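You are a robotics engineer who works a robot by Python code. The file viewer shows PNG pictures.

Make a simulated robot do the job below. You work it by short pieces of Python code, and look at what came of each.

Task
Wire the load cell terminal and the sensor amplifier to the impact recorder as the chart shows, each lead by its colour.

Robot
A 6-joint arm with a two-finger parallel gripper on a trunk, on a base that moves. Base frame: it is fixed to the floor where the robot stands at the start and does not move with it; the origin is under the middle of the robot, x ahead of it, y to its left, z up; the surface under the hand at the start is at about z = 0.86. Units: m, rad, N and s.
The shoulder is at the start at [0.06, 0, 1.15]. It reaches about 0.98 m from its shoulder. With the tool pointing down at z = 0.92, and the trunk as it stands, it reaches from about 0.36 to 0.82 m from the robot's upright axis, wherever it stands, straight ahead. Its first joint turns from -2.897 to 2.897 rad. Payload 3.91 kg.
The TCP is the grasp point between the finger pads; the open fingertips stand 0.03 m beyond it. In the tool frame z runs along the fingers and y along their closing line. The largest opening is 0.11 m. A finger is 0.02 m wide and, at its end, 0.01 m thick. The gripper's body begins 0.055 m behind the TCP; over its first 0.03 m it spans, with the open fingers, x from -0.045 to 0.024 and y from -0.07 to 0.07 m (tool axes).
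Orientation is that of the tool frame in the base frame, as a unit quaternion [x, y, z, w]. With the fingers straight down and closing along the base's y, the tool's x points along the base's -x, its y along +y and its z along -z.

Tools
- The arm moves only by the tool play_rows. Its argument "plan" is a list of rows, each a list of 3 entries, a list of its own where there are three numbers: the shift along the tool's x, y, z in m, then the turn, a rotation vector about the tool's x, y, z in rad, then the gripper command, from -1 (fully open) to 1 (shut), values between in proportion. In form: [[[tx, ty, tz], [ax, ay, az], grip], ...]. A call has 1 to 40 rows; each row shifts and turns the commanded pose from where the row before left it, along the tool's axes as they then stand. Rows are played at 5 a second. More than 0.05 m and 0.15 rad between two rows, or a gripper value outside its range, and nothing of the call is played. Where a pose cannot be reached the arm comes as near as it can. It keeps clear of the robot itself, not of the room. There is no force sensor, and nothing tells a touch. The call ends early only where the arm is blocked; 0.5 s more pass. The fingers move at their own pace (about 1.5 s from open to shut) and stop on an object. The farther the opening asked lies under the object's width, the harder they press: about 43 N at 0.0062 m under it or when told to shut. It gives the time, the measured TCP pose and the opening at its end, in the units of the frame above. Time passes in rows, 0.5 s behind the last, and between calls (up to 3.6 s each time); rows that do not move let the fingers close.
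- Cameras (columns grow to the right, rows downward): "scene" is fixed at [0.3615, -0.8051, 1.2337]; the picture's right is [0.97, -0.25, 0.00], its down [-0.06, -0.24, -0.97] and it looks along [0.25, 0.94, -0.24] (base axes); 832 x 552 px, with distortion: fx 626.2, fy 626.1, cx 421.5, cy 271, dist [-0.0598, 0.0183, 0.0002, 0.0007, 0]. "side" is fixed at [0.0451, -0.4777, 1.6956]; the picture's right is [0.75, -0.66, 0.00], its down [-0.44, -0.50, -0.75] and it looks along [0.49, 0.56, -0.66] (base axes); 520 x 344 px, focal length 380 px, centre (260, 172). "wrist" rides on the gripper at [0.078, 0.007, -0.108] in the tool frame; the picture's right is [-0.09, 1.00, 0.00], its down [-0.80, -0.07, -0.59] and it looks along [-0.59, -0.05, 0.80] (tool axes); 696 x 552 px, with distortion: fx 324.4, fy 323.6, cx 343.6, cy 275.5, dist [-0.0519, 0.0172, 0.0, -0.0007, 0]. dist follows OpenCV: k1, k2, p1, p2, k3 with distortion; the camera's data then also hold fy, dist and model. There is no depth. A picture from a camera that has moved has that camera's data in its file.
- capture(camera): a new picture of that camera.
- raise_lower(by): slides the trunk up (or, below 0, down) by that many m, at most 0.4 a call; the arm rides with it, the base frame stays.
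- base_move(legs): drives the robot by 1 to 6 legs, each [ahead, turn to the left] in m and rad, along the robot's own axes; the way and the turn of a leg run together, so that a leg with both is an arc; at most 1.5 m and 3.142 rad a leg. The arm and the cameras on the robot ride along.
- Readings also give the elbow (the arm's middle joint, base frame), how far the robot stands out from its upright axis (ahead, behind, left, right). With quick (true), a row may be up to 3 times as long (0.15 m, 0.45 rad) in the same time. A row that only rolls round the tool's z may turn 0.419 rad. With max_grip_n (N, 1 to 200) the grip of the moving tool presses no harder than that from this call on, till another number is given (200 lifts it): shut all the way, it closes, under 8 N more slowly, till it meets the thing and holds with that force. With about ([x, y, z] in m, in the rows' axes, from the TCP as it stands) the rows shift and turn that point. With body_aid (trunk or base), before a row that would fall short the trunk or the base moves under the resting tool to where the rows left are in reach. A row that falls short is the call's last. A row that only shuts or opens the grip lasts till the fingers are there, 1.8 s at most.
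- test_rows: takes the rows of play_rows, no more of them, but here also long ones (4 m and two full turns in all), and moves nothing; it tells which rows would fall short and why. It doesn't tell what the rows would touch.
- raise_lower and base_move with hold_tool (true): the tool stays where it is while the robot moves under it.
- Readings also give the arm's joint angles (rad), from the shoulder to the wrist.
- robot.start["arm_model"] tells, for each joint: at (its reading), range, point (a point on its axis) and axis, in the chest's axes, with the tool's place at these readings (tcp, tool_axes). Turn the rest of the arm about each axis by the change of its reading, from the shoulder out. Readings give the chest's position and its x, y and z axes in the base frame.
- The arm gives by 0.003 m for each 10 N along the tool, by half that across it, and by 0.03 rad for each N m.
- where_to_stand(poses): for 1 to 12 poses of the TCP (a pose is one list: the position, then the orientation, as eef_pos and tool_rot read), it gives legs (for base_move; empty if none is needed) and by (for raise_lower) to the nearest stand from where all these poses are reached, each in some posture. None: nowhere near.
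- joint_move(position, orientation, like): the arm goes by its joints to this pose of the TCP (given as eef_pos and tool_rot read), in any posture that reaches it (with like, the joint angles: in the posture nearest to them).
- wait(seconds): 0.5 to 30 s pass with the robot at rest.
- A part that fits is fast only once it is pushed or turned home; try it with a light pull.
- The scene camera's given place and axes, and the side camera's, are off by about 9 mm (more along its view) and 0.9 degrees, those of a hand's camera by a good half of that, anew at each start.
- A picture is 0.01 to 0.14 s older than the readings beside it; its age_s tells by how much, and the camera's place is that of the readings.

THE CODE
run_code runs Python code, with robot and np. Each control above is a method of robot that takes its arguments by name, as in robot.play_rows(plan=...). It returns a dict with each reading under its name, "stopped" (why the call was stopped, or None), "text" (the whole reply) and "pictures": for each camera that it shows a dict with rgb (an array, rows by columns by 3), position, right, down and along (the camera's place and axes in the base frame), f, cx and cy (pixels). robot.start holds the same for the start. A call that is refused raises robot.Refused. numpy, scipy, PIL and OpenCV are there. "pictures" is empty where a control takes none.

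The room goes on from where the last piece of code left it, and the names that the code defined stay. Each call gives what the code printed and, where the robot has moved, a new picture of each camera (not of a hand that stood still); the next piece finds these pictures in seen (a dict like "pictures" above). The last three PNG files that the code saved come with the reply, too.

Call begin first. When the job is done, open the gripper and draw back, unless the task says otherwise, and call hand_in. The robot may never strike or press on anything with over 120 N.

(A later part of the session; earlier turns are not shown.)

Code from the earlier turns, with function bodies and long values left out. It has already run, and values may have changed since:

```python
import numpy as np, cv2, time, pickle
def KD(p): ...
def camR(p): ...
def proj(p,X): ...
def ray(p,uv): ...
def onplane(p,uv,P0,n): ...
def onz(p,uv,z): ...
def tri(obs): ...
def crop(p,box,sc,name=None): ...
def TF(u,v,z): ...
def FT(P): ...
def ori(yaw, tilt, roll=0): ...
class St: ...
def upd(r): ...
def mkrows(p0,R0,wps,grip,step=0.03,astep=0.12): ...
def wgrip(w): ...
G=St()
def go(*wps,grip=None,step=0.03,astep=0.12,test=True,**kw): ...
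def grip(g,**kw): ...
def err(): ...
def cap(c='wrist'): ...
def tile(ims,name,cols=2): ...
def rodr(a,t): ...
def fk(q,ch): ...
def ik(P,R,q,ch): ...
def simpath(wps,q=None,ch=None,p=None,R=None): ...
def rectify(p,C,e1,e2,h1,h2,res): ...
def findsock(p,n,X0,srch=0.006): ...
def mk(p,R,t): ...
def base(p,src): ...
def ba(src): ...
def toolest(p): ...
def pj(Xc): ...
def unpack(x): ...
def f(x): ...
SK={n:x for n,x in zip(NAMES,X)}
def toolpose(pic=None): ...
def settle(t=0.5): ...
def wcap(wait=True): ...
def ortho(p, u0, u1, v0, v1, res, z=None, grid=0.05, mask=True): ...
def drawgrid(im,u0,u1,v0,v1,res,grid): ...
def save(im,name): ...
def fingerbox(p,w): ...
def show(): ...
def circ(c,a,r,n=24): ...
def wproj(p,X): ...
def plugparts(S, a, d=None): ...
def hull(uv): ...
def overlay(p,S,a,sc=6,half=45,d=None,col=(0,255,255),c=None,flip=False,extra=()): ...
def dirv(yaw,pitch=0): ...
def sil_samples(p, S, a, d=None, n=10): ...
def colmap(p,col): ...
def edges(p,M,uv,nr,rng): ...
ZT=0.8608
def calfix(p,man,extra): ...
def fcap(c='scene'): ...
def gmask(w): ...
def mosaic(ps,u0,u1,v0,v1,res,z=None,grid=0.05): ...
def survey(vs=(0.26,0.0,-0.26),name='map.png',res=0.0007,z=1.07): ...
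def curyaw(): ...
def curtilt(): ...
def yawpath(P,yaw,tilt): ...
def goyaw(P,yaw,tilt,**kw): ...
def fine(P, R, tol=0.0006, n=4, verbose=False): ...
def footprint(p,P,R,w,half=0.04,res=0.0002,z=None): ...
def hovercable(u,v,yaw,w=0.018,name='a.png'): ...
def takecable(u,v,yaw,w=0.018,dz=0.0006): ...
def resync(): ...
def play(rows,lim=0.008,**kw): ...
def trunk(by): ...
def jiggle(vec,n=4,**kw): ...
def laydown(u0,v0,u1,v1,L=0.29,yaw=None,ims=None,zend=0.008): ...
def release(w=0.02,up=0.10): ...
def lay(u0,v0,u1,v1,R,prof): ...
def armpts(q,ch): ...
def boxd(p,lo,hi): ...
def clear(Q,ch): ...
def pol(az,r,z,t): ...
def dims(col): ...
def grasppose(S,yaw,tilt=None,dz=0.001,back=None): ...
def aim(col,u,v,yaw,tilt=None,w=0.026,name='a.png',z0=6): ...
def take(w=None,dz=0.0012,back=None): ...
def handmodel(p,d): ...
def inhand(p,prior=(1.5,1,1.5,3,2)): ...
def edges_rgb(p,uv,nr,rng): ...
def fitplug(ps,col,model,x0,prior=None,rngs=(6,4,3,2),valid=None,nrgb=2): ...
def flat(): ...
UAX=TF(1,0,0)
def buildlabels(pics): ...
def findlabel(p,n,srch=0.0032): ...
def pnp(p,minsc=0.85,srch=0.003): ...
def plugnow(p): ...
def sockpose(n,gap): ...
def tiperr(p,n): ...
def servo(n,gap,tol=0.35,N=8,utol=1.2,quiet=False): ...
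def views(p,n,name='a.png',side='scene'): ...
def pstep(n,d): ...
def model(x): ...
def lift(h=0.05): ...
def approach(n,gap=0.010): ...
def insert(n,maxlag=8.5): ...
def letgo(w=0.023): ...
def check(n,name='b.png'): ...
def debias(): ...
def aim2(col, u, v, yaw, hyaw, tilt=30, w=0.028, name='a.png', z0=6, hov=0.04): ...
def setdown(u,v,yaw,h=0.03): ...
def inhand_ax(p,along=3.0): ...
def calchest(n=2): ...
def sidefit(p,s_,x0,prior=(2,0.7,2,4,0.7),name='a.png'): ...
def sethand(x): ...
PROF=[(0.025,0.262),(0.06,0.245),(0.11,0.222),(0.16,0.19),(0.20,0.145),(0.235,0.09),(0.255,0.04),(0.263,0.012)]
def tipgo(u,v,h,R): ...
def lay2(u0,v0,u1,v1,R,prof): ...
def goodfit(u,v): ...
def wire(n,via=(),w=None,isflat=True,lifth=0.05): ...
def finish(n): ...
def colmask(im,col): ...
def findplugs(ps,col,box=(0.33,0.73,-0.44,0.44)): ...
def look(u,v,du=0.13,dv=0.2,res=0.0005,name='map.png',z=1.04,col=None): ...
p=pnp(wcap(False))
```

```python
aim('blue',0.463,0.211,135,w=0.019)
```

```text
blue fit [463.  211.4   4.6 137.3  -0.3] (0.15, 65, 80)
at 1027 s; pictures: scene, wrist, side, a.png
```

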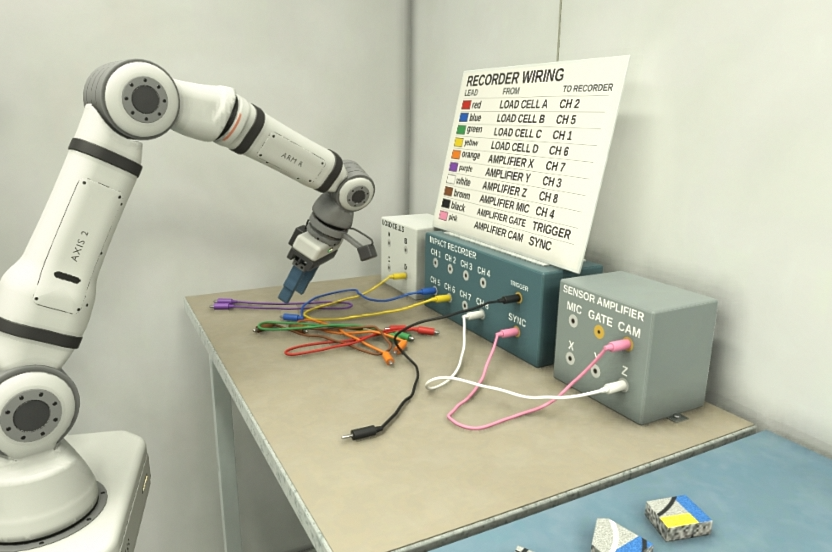

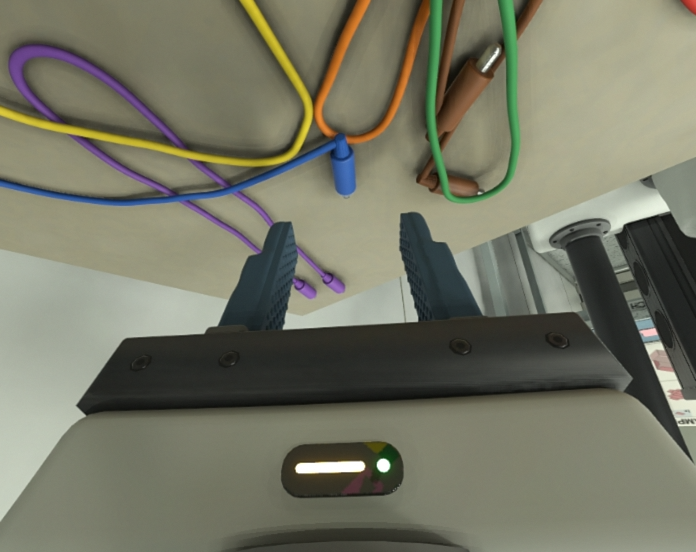

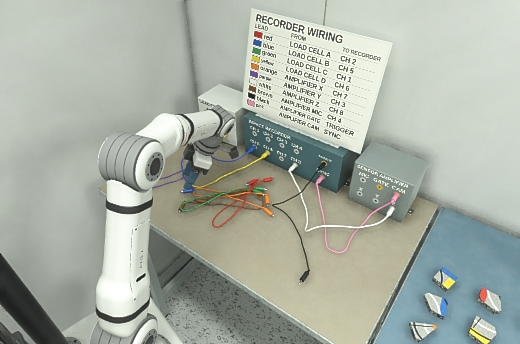

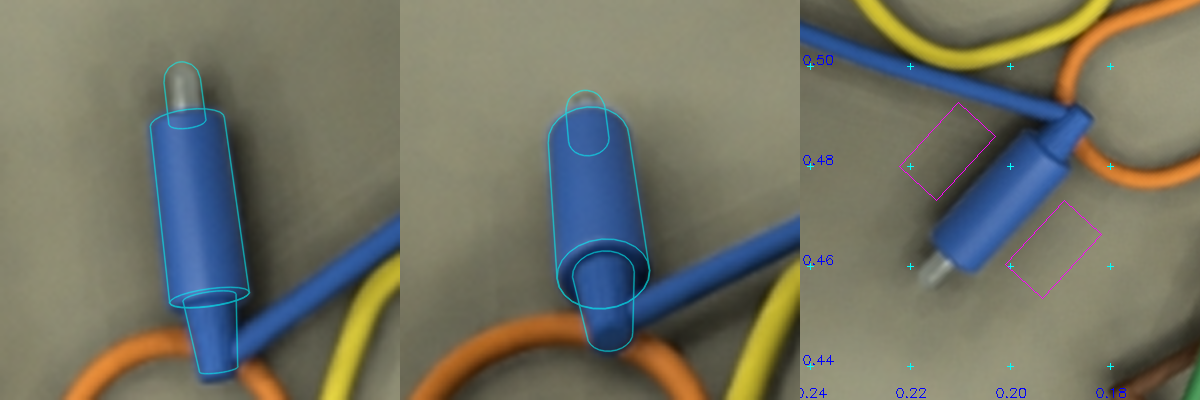

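```python
flat();G.t['a']=dirv(G.t['yaw'],-2)
wire('B',[(0.50,0.22,1.0,70),(0.62,0.25,1.03,0)],isflat=False)
```

```text
flat [463.6 210.8   6.  137.3] (0.27, 55, 80)
pos err [-0.1  0.7 -0.4] width 0.0103 in hand [-12.3   0.   38. ] 31.7
in hand loose [-12.2   0.2  38.   30.8  -0.6] (0.12, 32, 40) tight [-12.2   0.3  38.   31.6  -0.2] 0.0103
loose [-12.1   0.3  38.   30.4  -0.2] (0.23, 21, 40) change [ 0.1  0.1  0.  -0.4  0.4] 0.0103
servo B it 1 tip [-10.1    0.17   0.27] axis deg [ 0.1 -0.2] marks 11 0.1
servo B it 6 tip [-1.91 -0.3  -0.09] axis deg [ 0.  -0.2] marks 10 0.11
lateral [-0.2  0.6] loose [ 0.3 -0.1  0.4  1.1  0. ]
depth/lag 1.3/-0.3 2.9/1.2 4.5/2.6 5.4/3.2 6.2/3.9 6.8/4.8 9.3/3.8 10.3/4.3 10.5/5.5 10.6/-0.0 10.5/-2.0 10.6/2.9 10.6/0.0 held True
check B blue [ 0.1  0.   0.  -0.4 -0. ] (0.04, 36, 40) 9
at 1069 s; pictures: scene, wrist, side, b.png
```

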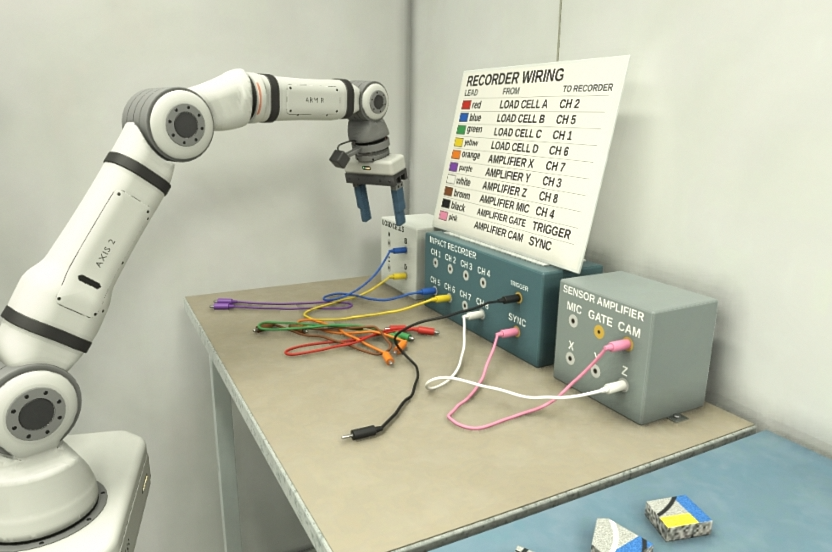

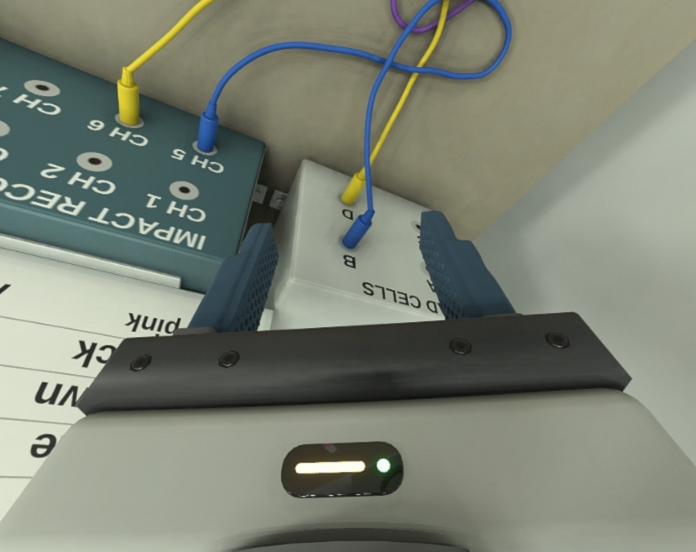

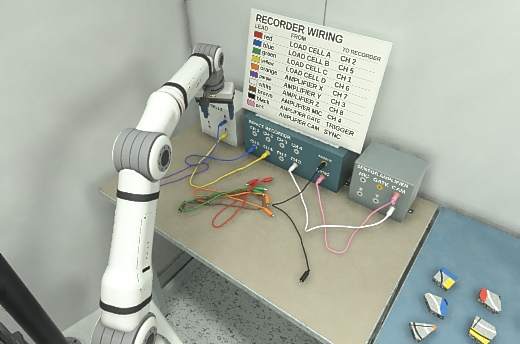

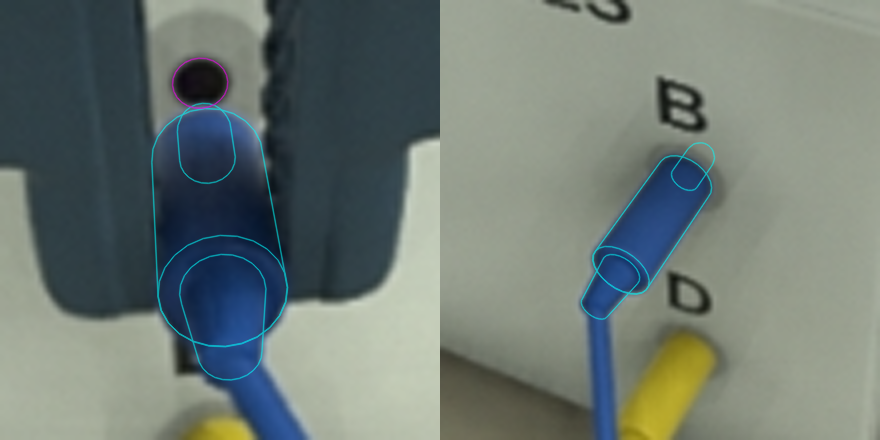

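```python
r=look(0.42,0.30,du=0.1,dv=0.1,col='purple',name=None)
aim('purple',0.356,0.331,160,w=0.022,name='c.png');goodfit(0.356,0.331);flat();take();lift(0.05)
goyaw(TF(0.31,0.32,1.02),120,30,step=0.015,astep=0.1)
goyaw(TF(0.34,0.29,1.17),50,30,step=0.015,astep=0.1);settle()
```

```text
purple [(0.3734, 0.3614, 152.4, 1351.0), (0.3601, 0.3307, 156.6, 1337.0)]
purple fit [358.7 330.5   4.5 157.3   0.3] (0.31, 44, 80)
flat [359.3 330.4   6.  156.9] (0.41, 41, 80)
pos err [ 0.6 -0.1  1.3] width 0.011 in hand [-12.1   0.   35.9] 29.8
in hand loose [-11.5   0.2  36.3  29.5  -0.4] (0.19, 28, 40) tight [-11.5   0.3  36.2  29.7  -0.2] 0.011
at 1095 s; pictures: scene, wrist, side, c.png
```

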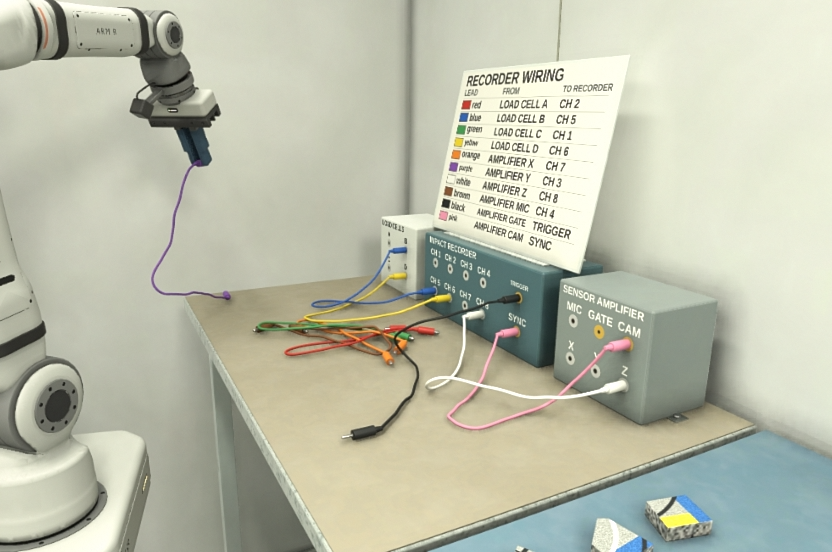

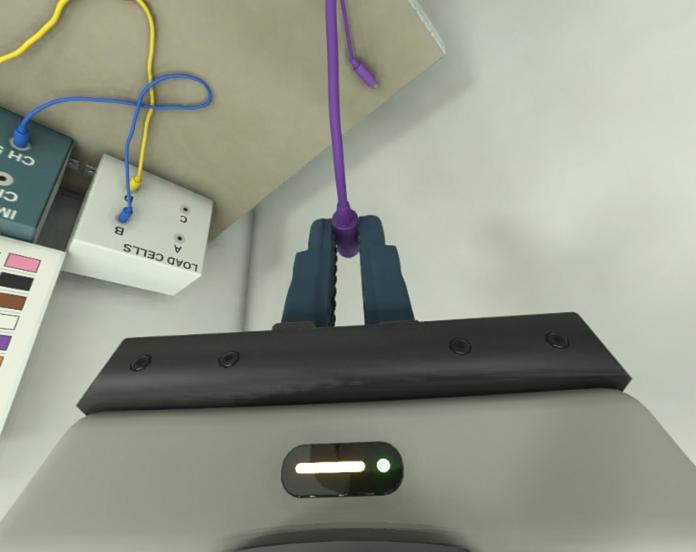

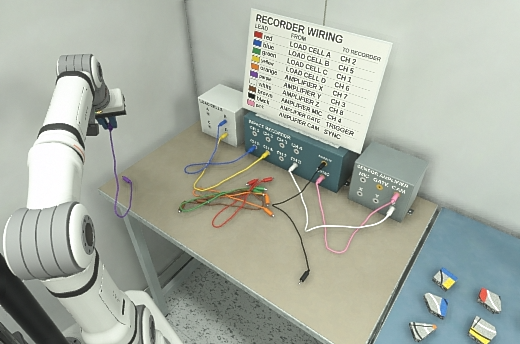

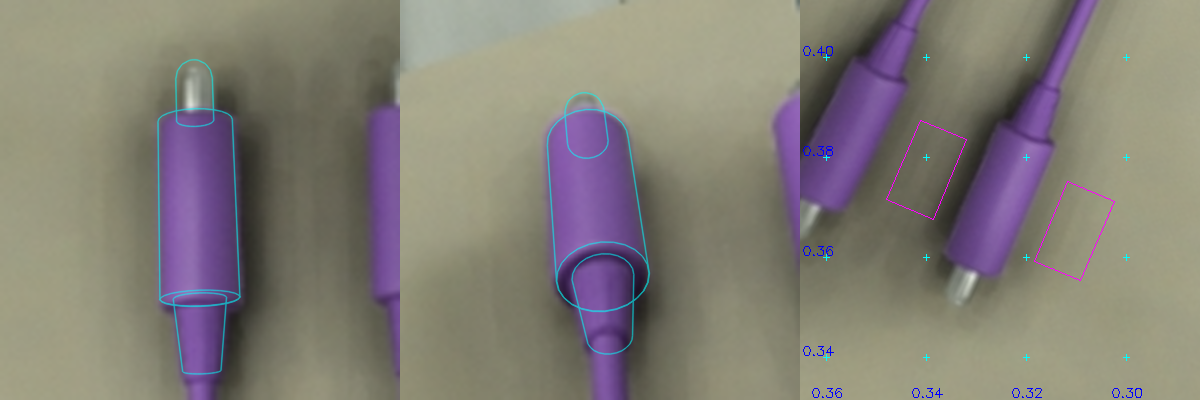

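```python
goyaw(TF(0.40,0.31,1.25),42,30,step=0.015);trunk(0.26)
goyaw(TF(0.43,0.31,1.48),38,32,step=0.015);settle(1)
goyaw(TF(0.49,0.10,1.48),10,32,step=0.015,astep=0.05);goyaw(TF(0.43,-0.10,1.46),-10,28,step=0.012,astep=0.05);settle(5)
R=G.cR
go((TF(0.43,-0.10,1.41),R),(TF(0.445,-0.12,1.38),R),(TF(0.47,-0.16,1.33),R),(TF(0.50,-0.21,1.27),R),step=0.01);settle()
trunk(-0.26)
goyaw(TF(0.55,-0.26,1.15),-10,30,step=0.012)
goyaw(TF(0.62,-0.28,1.02),0,30,step=0.012);settle();calchest(3)
p=pnp(wcap(False));G.cp=p['P'].copy();G.cR=p['R'].copy()
```

```text
trunk [-0.0003, 0.0003, 1.1389] (array([0.6, 0.8, 0. ]), array([ 1.1,  2.4, -4.4]))
trunk [-0.0009, -0.0002, 0.8816] (array([ 1.5, -0.2,  3.6]), array([ 9.3, -1.9, -7.4]))
chest z 0.882 7 [ 0.3 -0.3  0.   0.6  0.2 -0.2]
at 1141 s; pictures: scene, wrist, side
```

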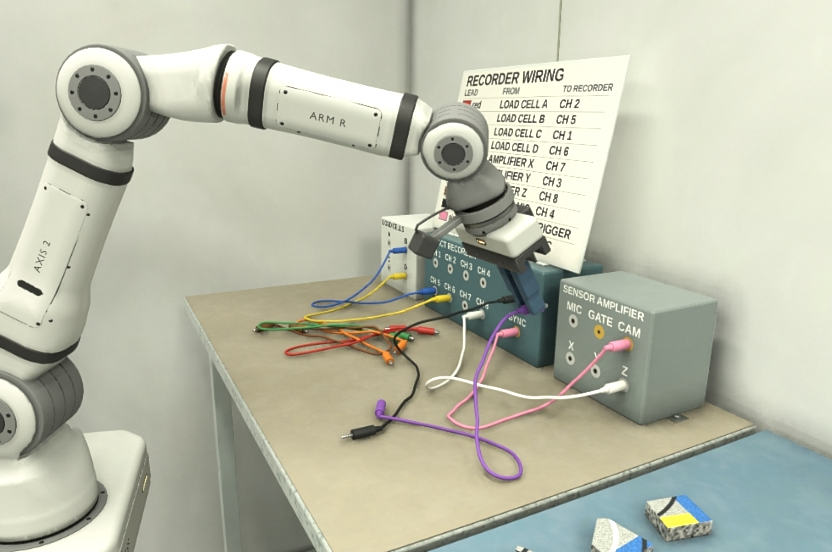

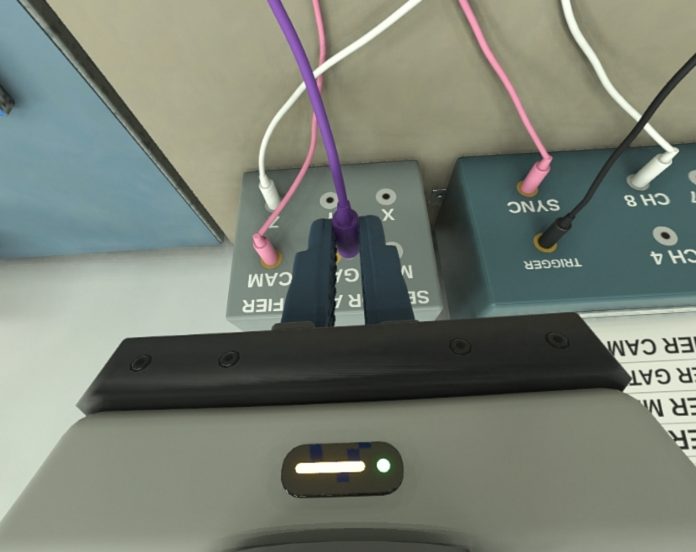

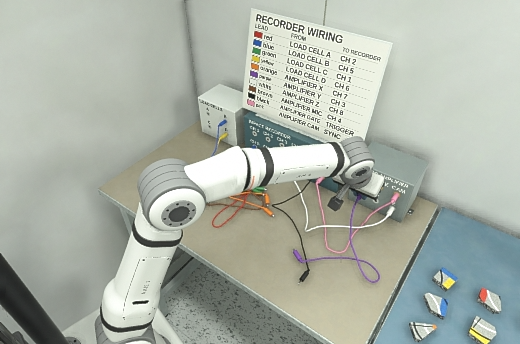

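```python
lib = r'''
def approach(n,gap=0.010,g0=0.035,h0=0.012,dv=0.0):
    P,R=sockpose(n,g0);go((P+TF(0,dv,h0),R),step=0.015,astep=0.06)
    p=wcap();xl,q=inhand(p);t=G.t
    print('loose',np.round(xl,1),q,'change',np.round(xl-t['xl'],1),G.w)
    if abs(G.w-t['w0'])>0.001 or np.abs(xl-t['xl'])[[0,2]].max()>1.2 or abs(xl-t['xl'])[3]>3: raise RuntimeError('plug may have slipped')
    if h0>0.02: go((sockpose(n,max(gap,g0-0.004))[0]+TF(0,dv*0.3,0.004),R),step=0.008)
    go(sockpose(n,gap),step=0.008);return servo(n,gap,tol=0.7,N=4)
def finish(n,**kw):
    p=approach(n,**kw);finish2(n,p)
def finish2(n,p):
    S,a=plugnow(p);d=G.t['d']
    i1=overlay(p,S,a,sc=5,half=44,d=d,flip=True,extra=[circ(SK[n],UAX,d['rp']+0.0003)])
    try:
        insert(n);letgo();i2=check(n,None);tile([i1,i2],'b.png')
    except Exception:
        save(i1,'b.png');raise
    G.cp=toolpose()[0]
'''
open('lib22.py','w').write(lib); exec(lib)
p=approach('Y',g0=0.016,h0=0.06,dv=0.012);views(p,'Y')
```

```text
loose [-11.5   0.3  35.8  28.5  -0.4] (0.22, 21, 40) change [ 0.   0.1 -0.4 -1.   0. ] 0.011
servo Y it 1 tip [-9.92  0.53  0.27] axis deg [-0.  -0.2] marks 4 0.02
at 1147 s; pictures: scene, wrist, side, a.png
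```

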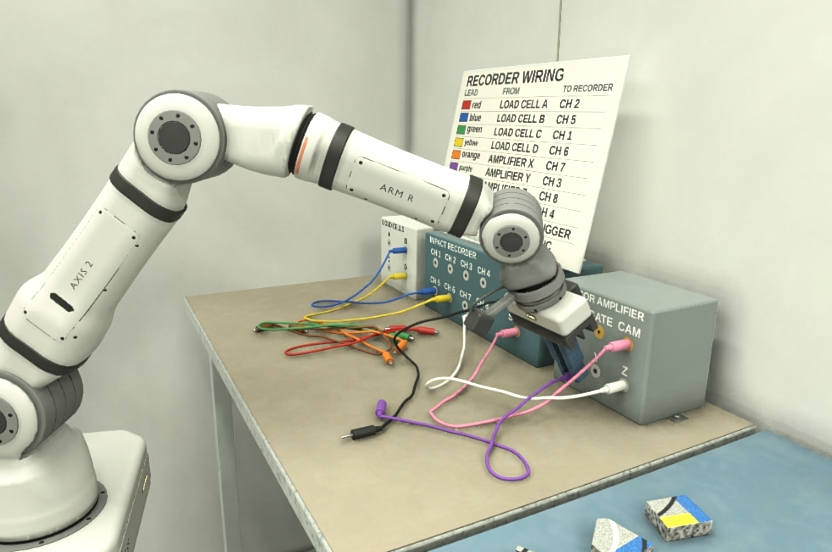

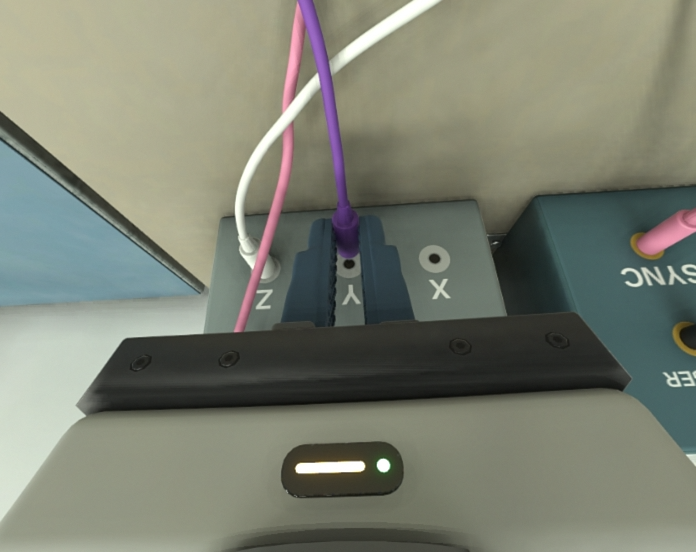

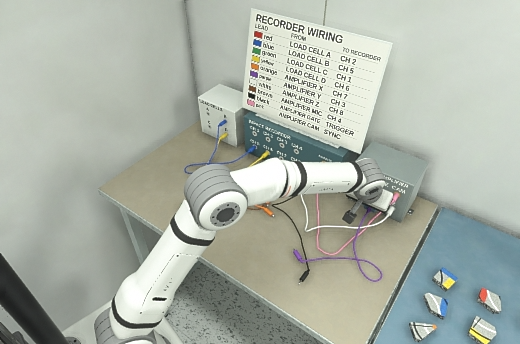

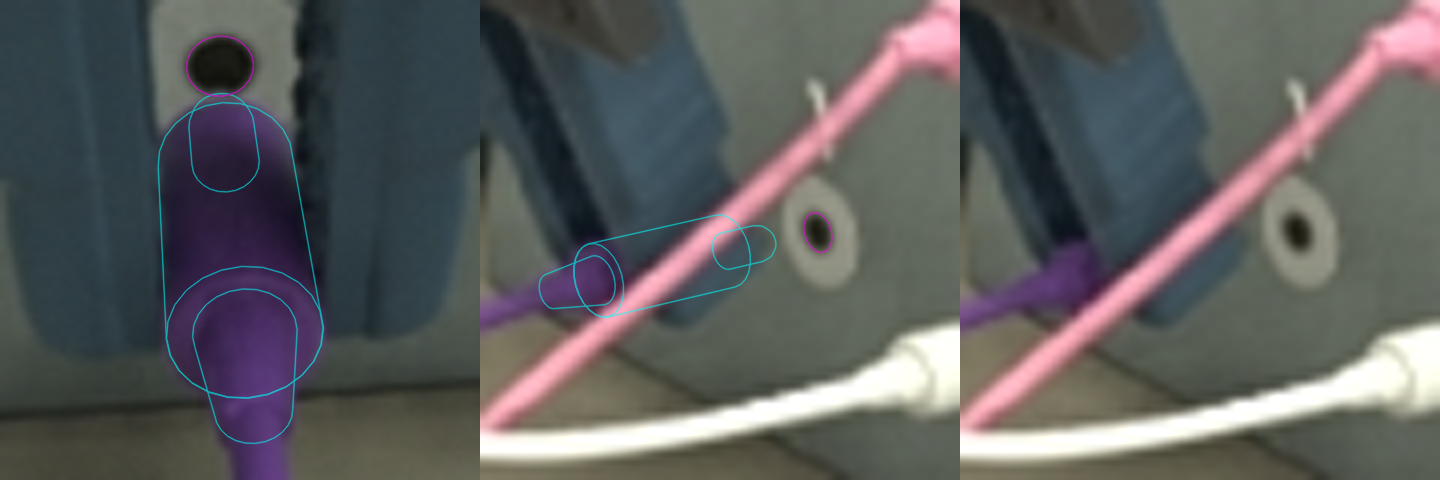

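```python
finish2('Y',p)
survey();
```

```text
servo Y it 4 tip [-1.38  0.05  0.37] axis deg [ 0.  -0.2] marks 4 0.06
lateral [-0.2 -1. ] loose [-0.3  0.1 -0.9 -2.6  0.1]
depth/lag 1.2/0.4 3.5/1.1 5.0/2.7 5.8/3.4 6.5/4.1 9.2/2.9 10.6/3.0 10.7/4.4 10.7/5.9 10.5/0.2 10.6/-1.8 10.7/3.0 10.7/0.0 held True
check Y purple [0.1 0.  0.  0.5 0.9] (0.13, 34, 40) 5
at 1178 s; pictures: scene, wrist, side, b.png, map.png
```

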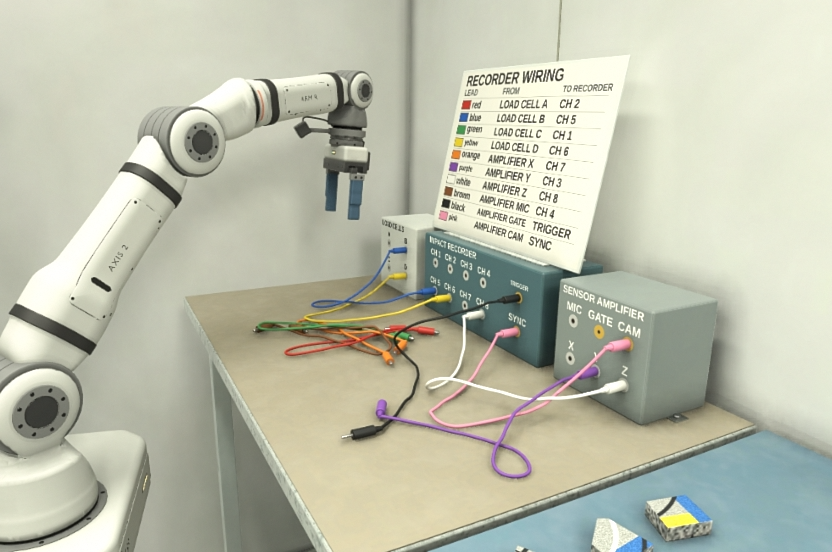

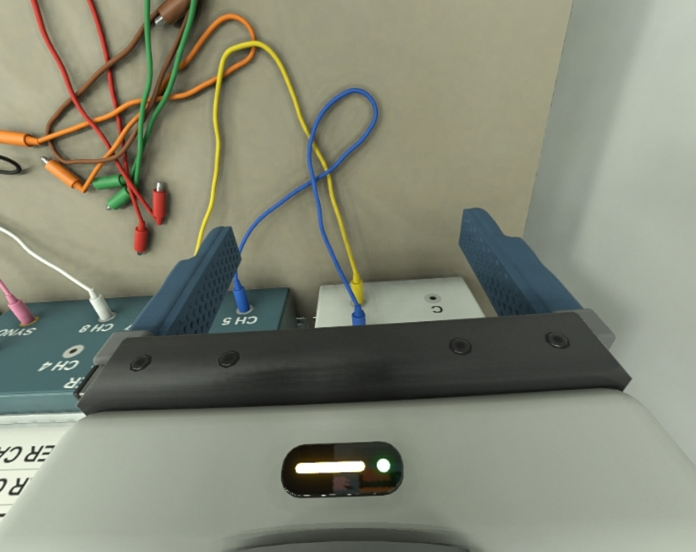

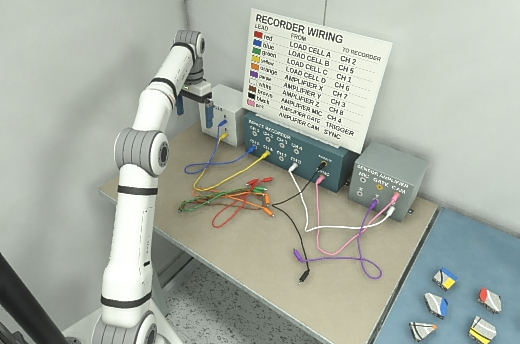

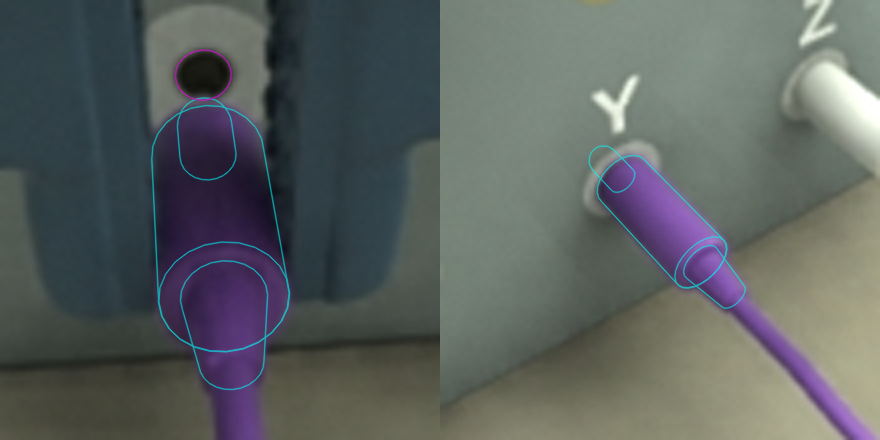

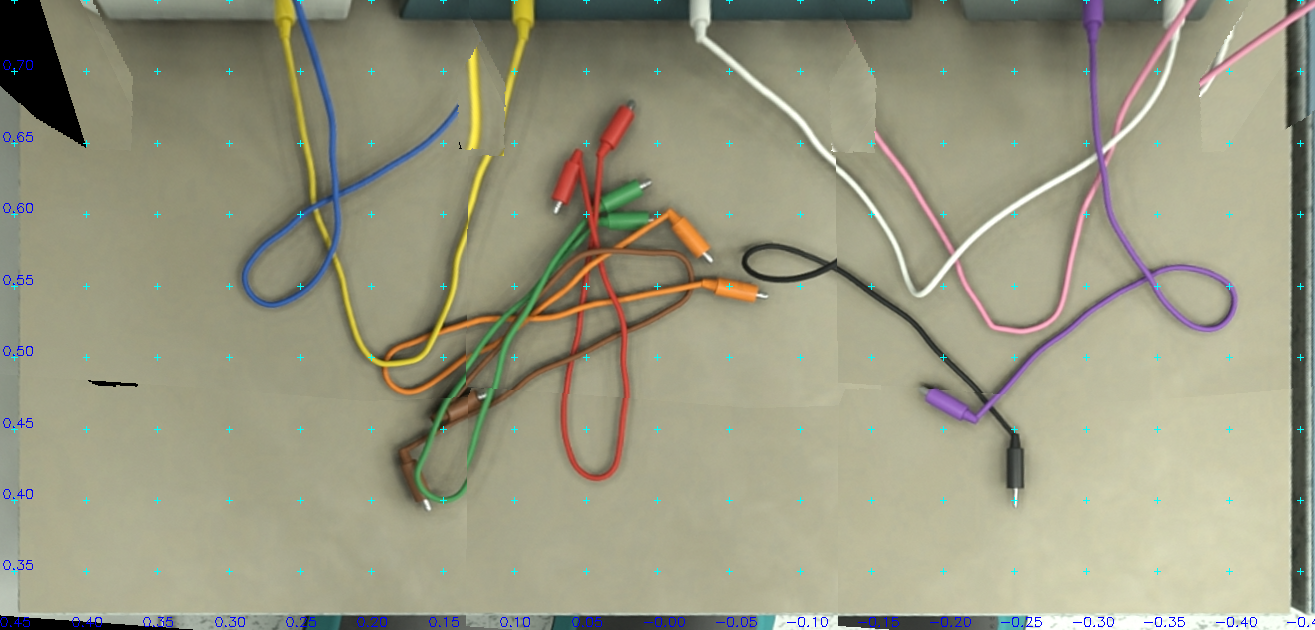

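```python
hovercable(0.402,0.141,-70,w=0.014)
```

```text
at 1182 s; pictures: scene, wrist, side, a.png
```

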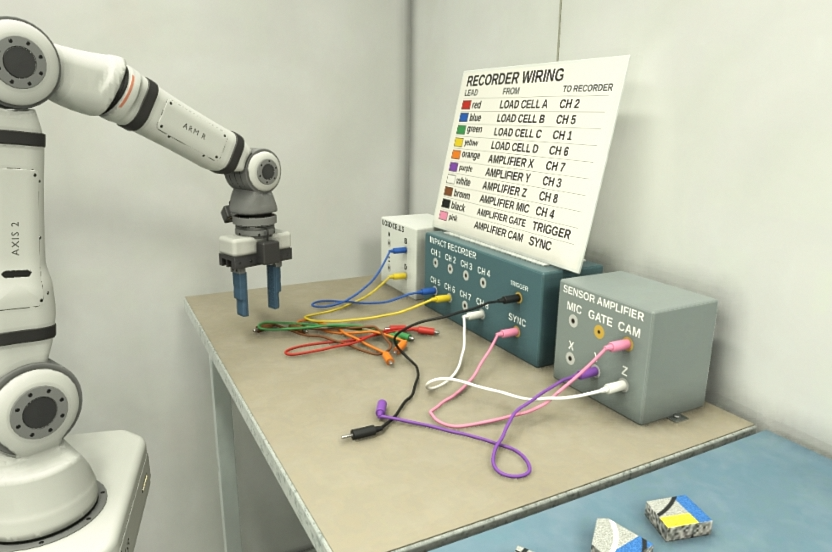

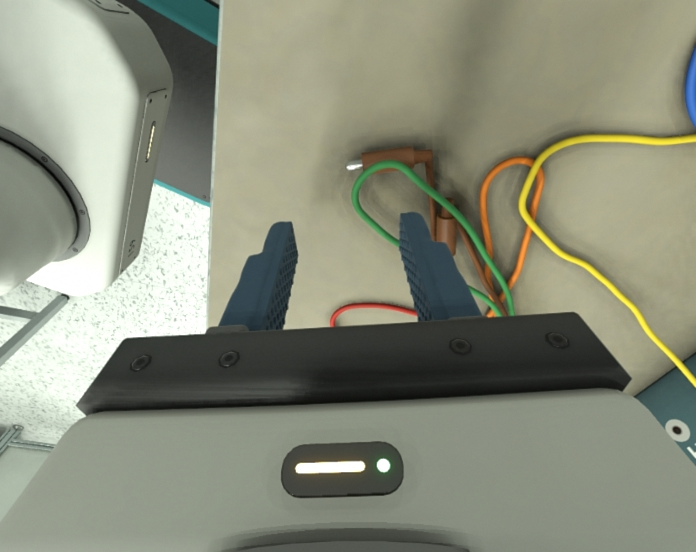

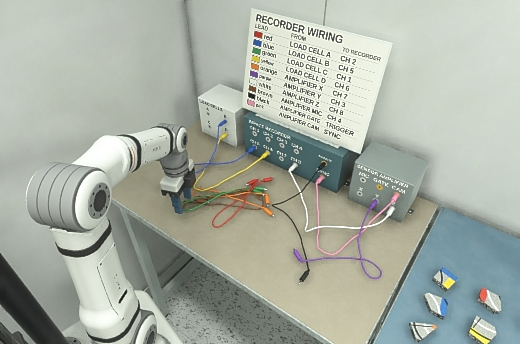

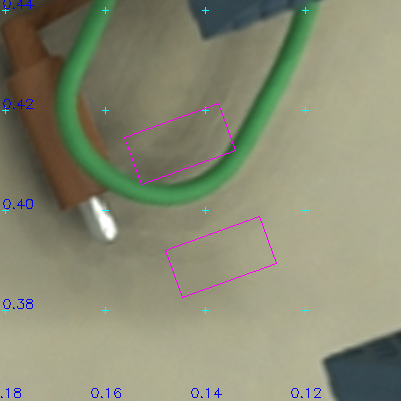

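```python
takecable(0.4045,0.146,-80,w=0.018,dz=0.004)
R=G.cR;ims=[]
go((TF(0.40,0.15,ZT+0.09),R),(TF(0.40,0.16,ZT+0.18),R),(TF(0.41,0.17,ZT+0.25),R),step=0.012);settle();ims.append(crop(cap('scene'),(220,130,520,420),2))
go((TF(0.44,0.16,ZT+0.31),R),(TF(0.46,0.15,ZT+0.355),R),step=0.012);settle();print(G.w)
tile(ims,'a.png',1)
```

```text
pos err [0.3 0.3 0.3]
width 0.0022
0.0022
at 1199 s; pictures: scene, wrist, side, a.png
```

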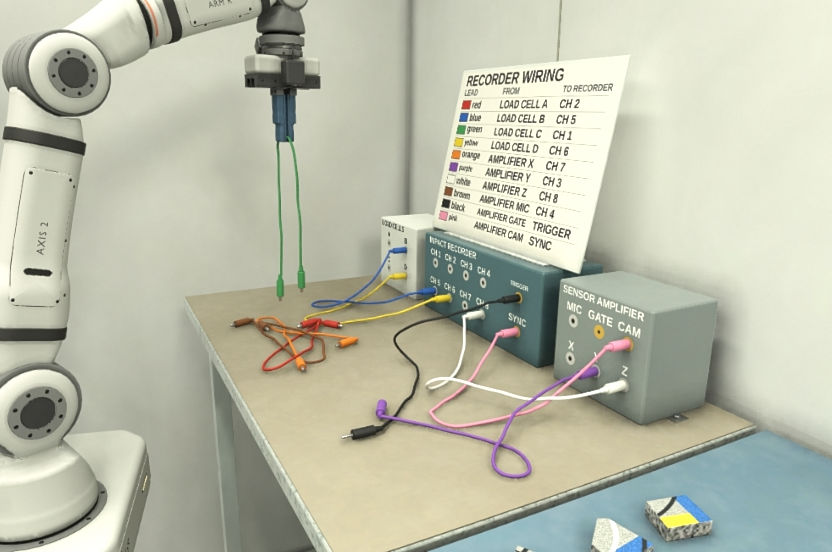

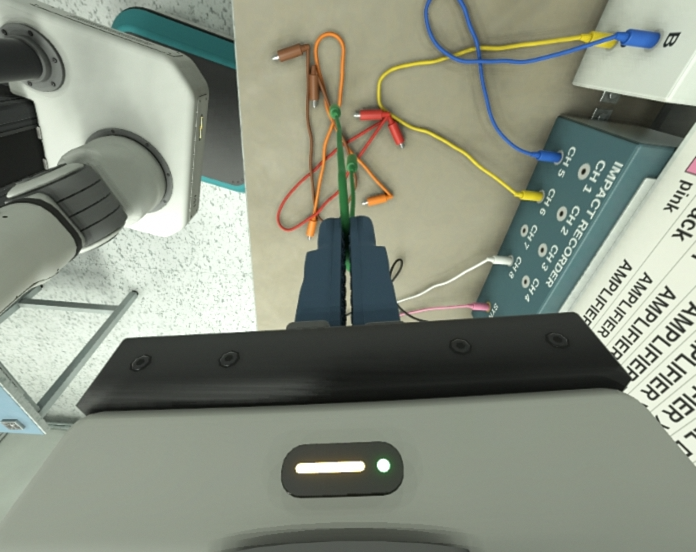

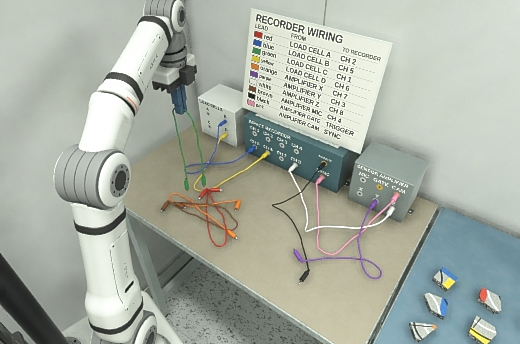

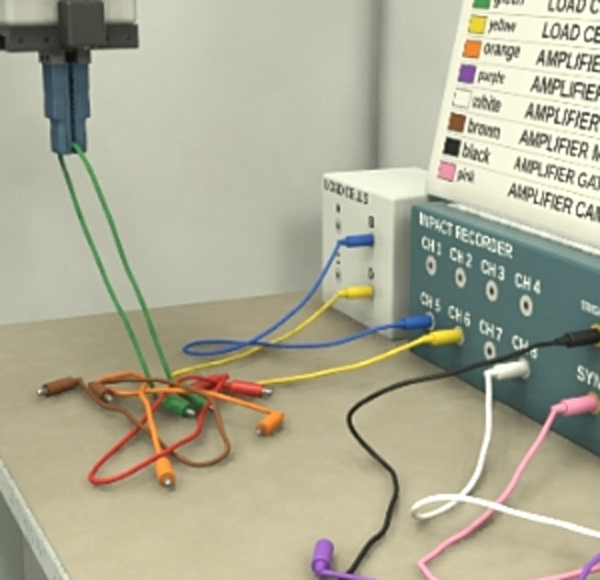

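```python
R=ori(-63,0,25)
go(tipgo(0.56,0.08,0.33,ori(-70,0,15)),tipgo(0.665,0.025,0.30,R),step=0.012,astep=0.05);settle(4)
lay2(0.665,0.025,0.42,-0.09,R,PROF[:-1]+[(0.27,0.018)]);print(G.q)
```

```text
[ 0.197 -0.145  0.     2.36   0.527  0.71   0.305]
at 1222 s; pictures: scene, wrist, side
```

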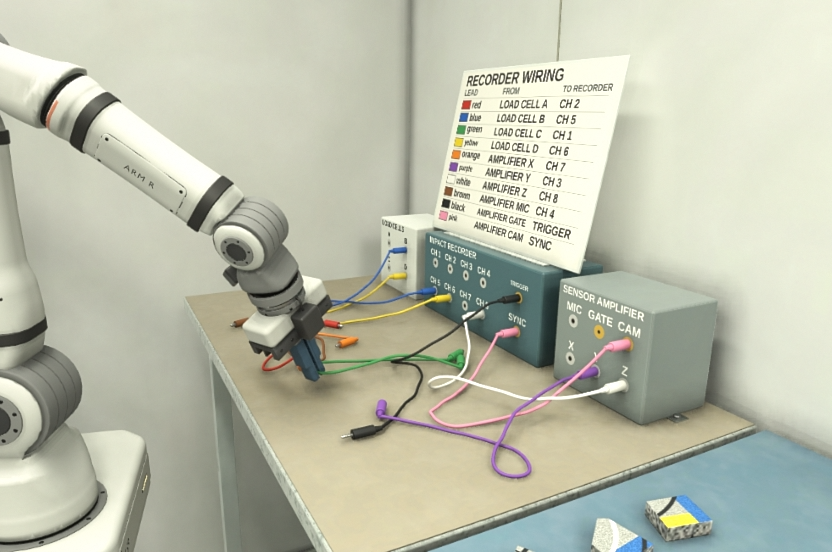

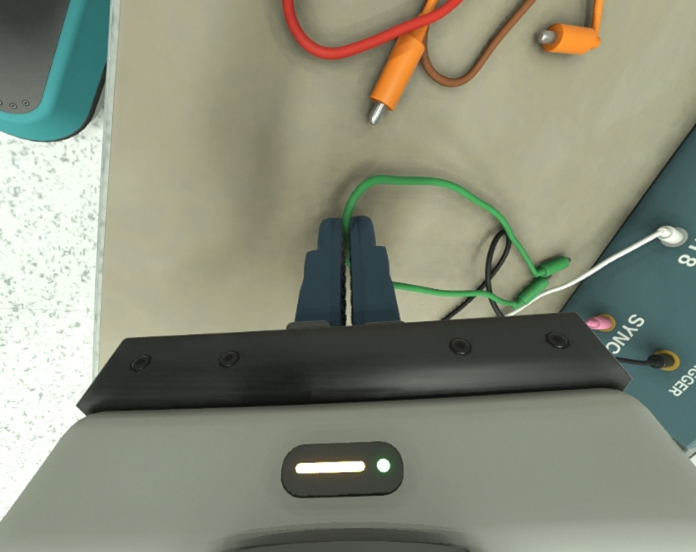

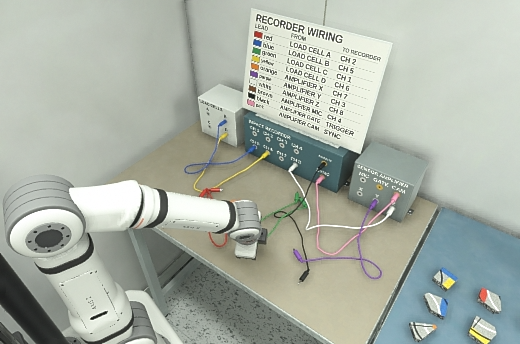

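```python
go(tipgo(0.42,-0.06,0.06,ori(-70,0,20)),tipgo(0.43,0.05,0.07,ori(-90,0,10)),tipgo(0.47,0.16,0.07,ori(-110,0,0)),tipgo(0.53,0.27,0.05,ori(-125,0,0)),step=0.012,astep=0.05);settle();print(G.q)
```

```text
[-0.764  0.389  0.     1.539  0.005  1.21   2.714]
at 1230 s; pictures: scene, wrist, side
```

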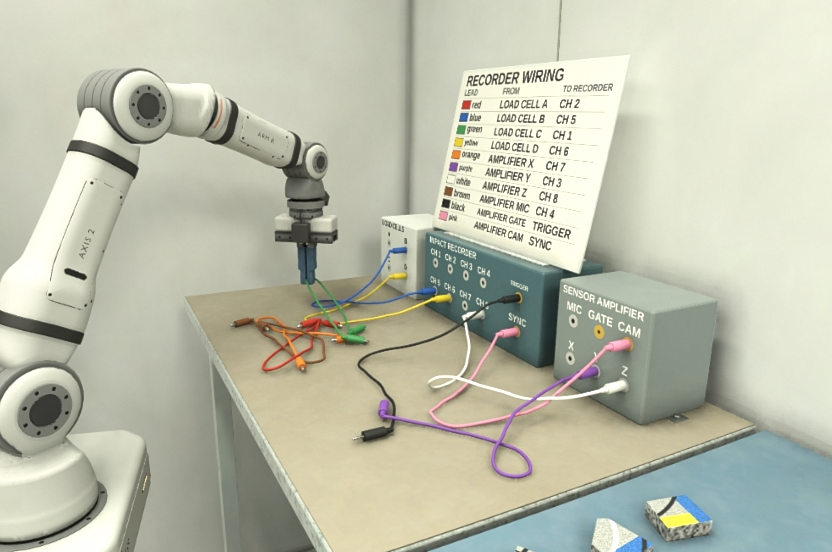

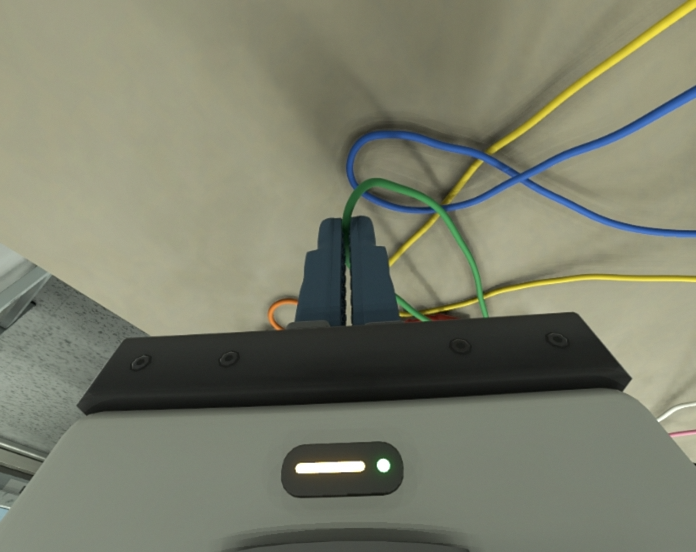

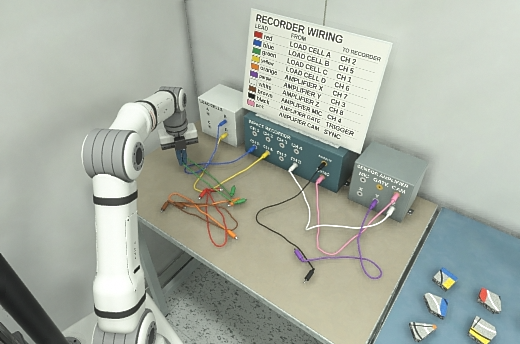

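```python
go(tipgo(0.535,0.275,0.018,G.cR),step=0.01);settle();release(0.016)
survey(vs=(0.2,0.0),res=0.0006);print(findplugs(G.sv,'green'))
```

```text
[(0.5811, 0.0652, 27.2, 1618.0), (0.5439, 0.0348, -24.4, 1318.0)]
at 1246 s; pictures: scene, wrist, side, map.png
```

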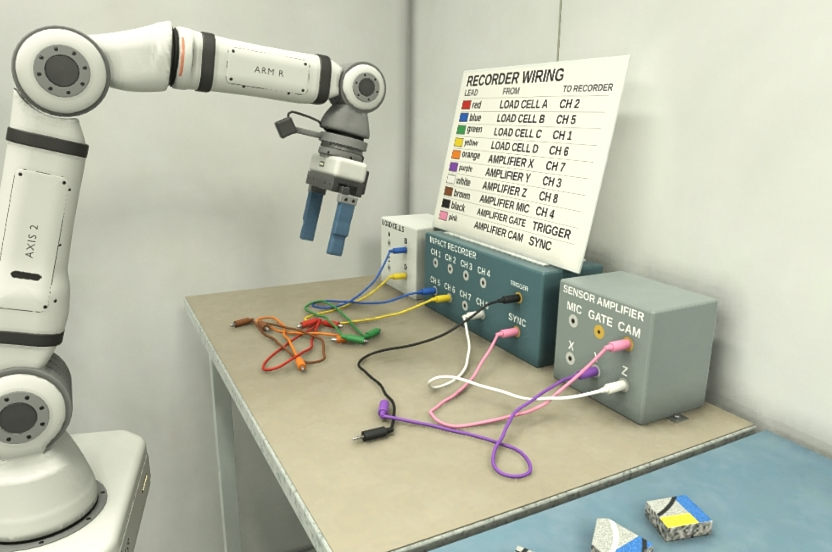

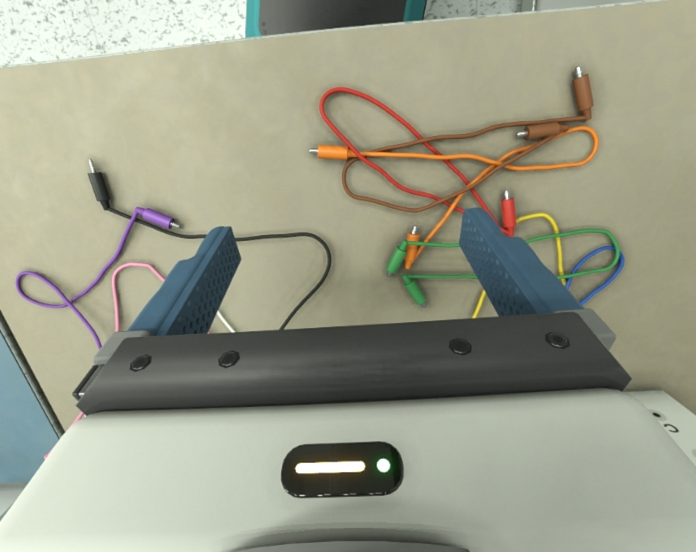

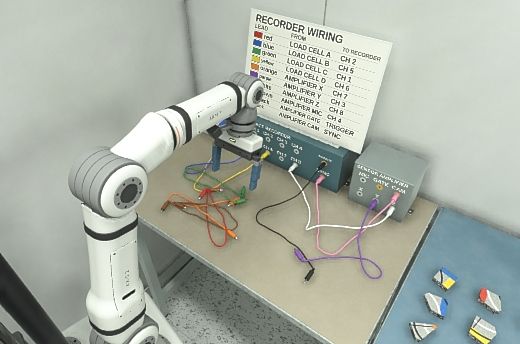

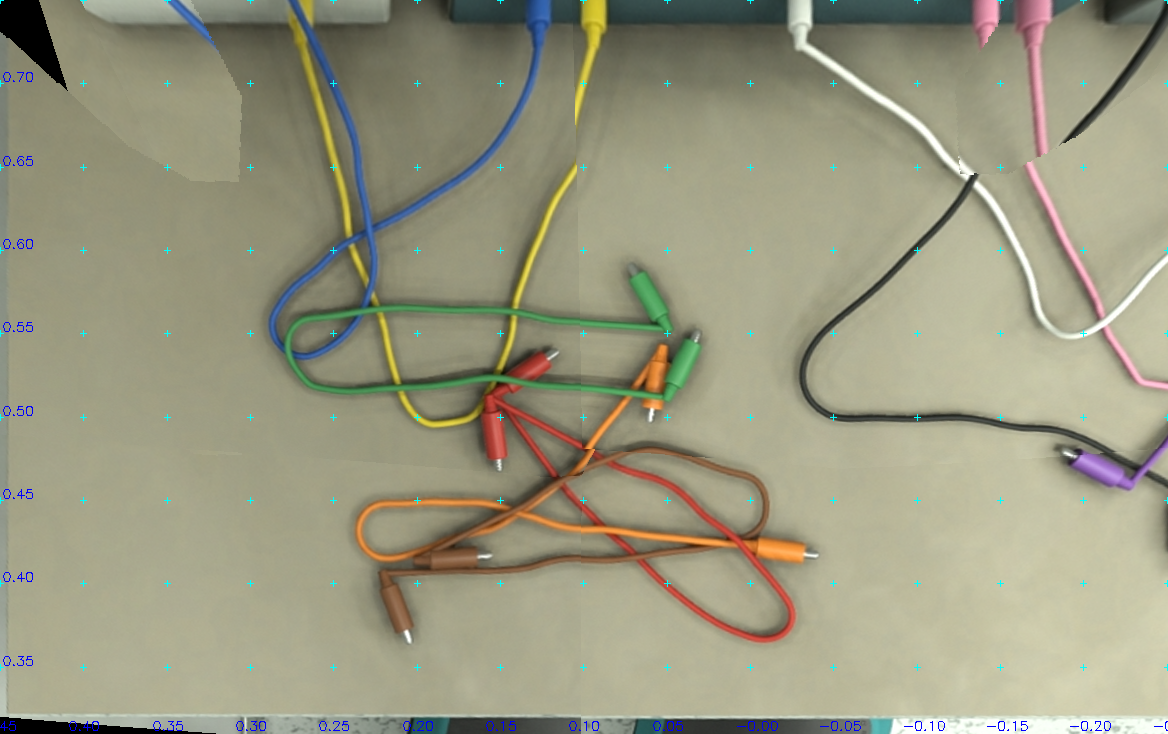

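```python
aim('green',0.583,0.067,27,w=0.018)
```

```text
green fit [584.5  66.9   4.9  29.9  -0. ] (0.27, 57, 80)
at 1251 s; pictures: scene, wrist, side, a.png
```

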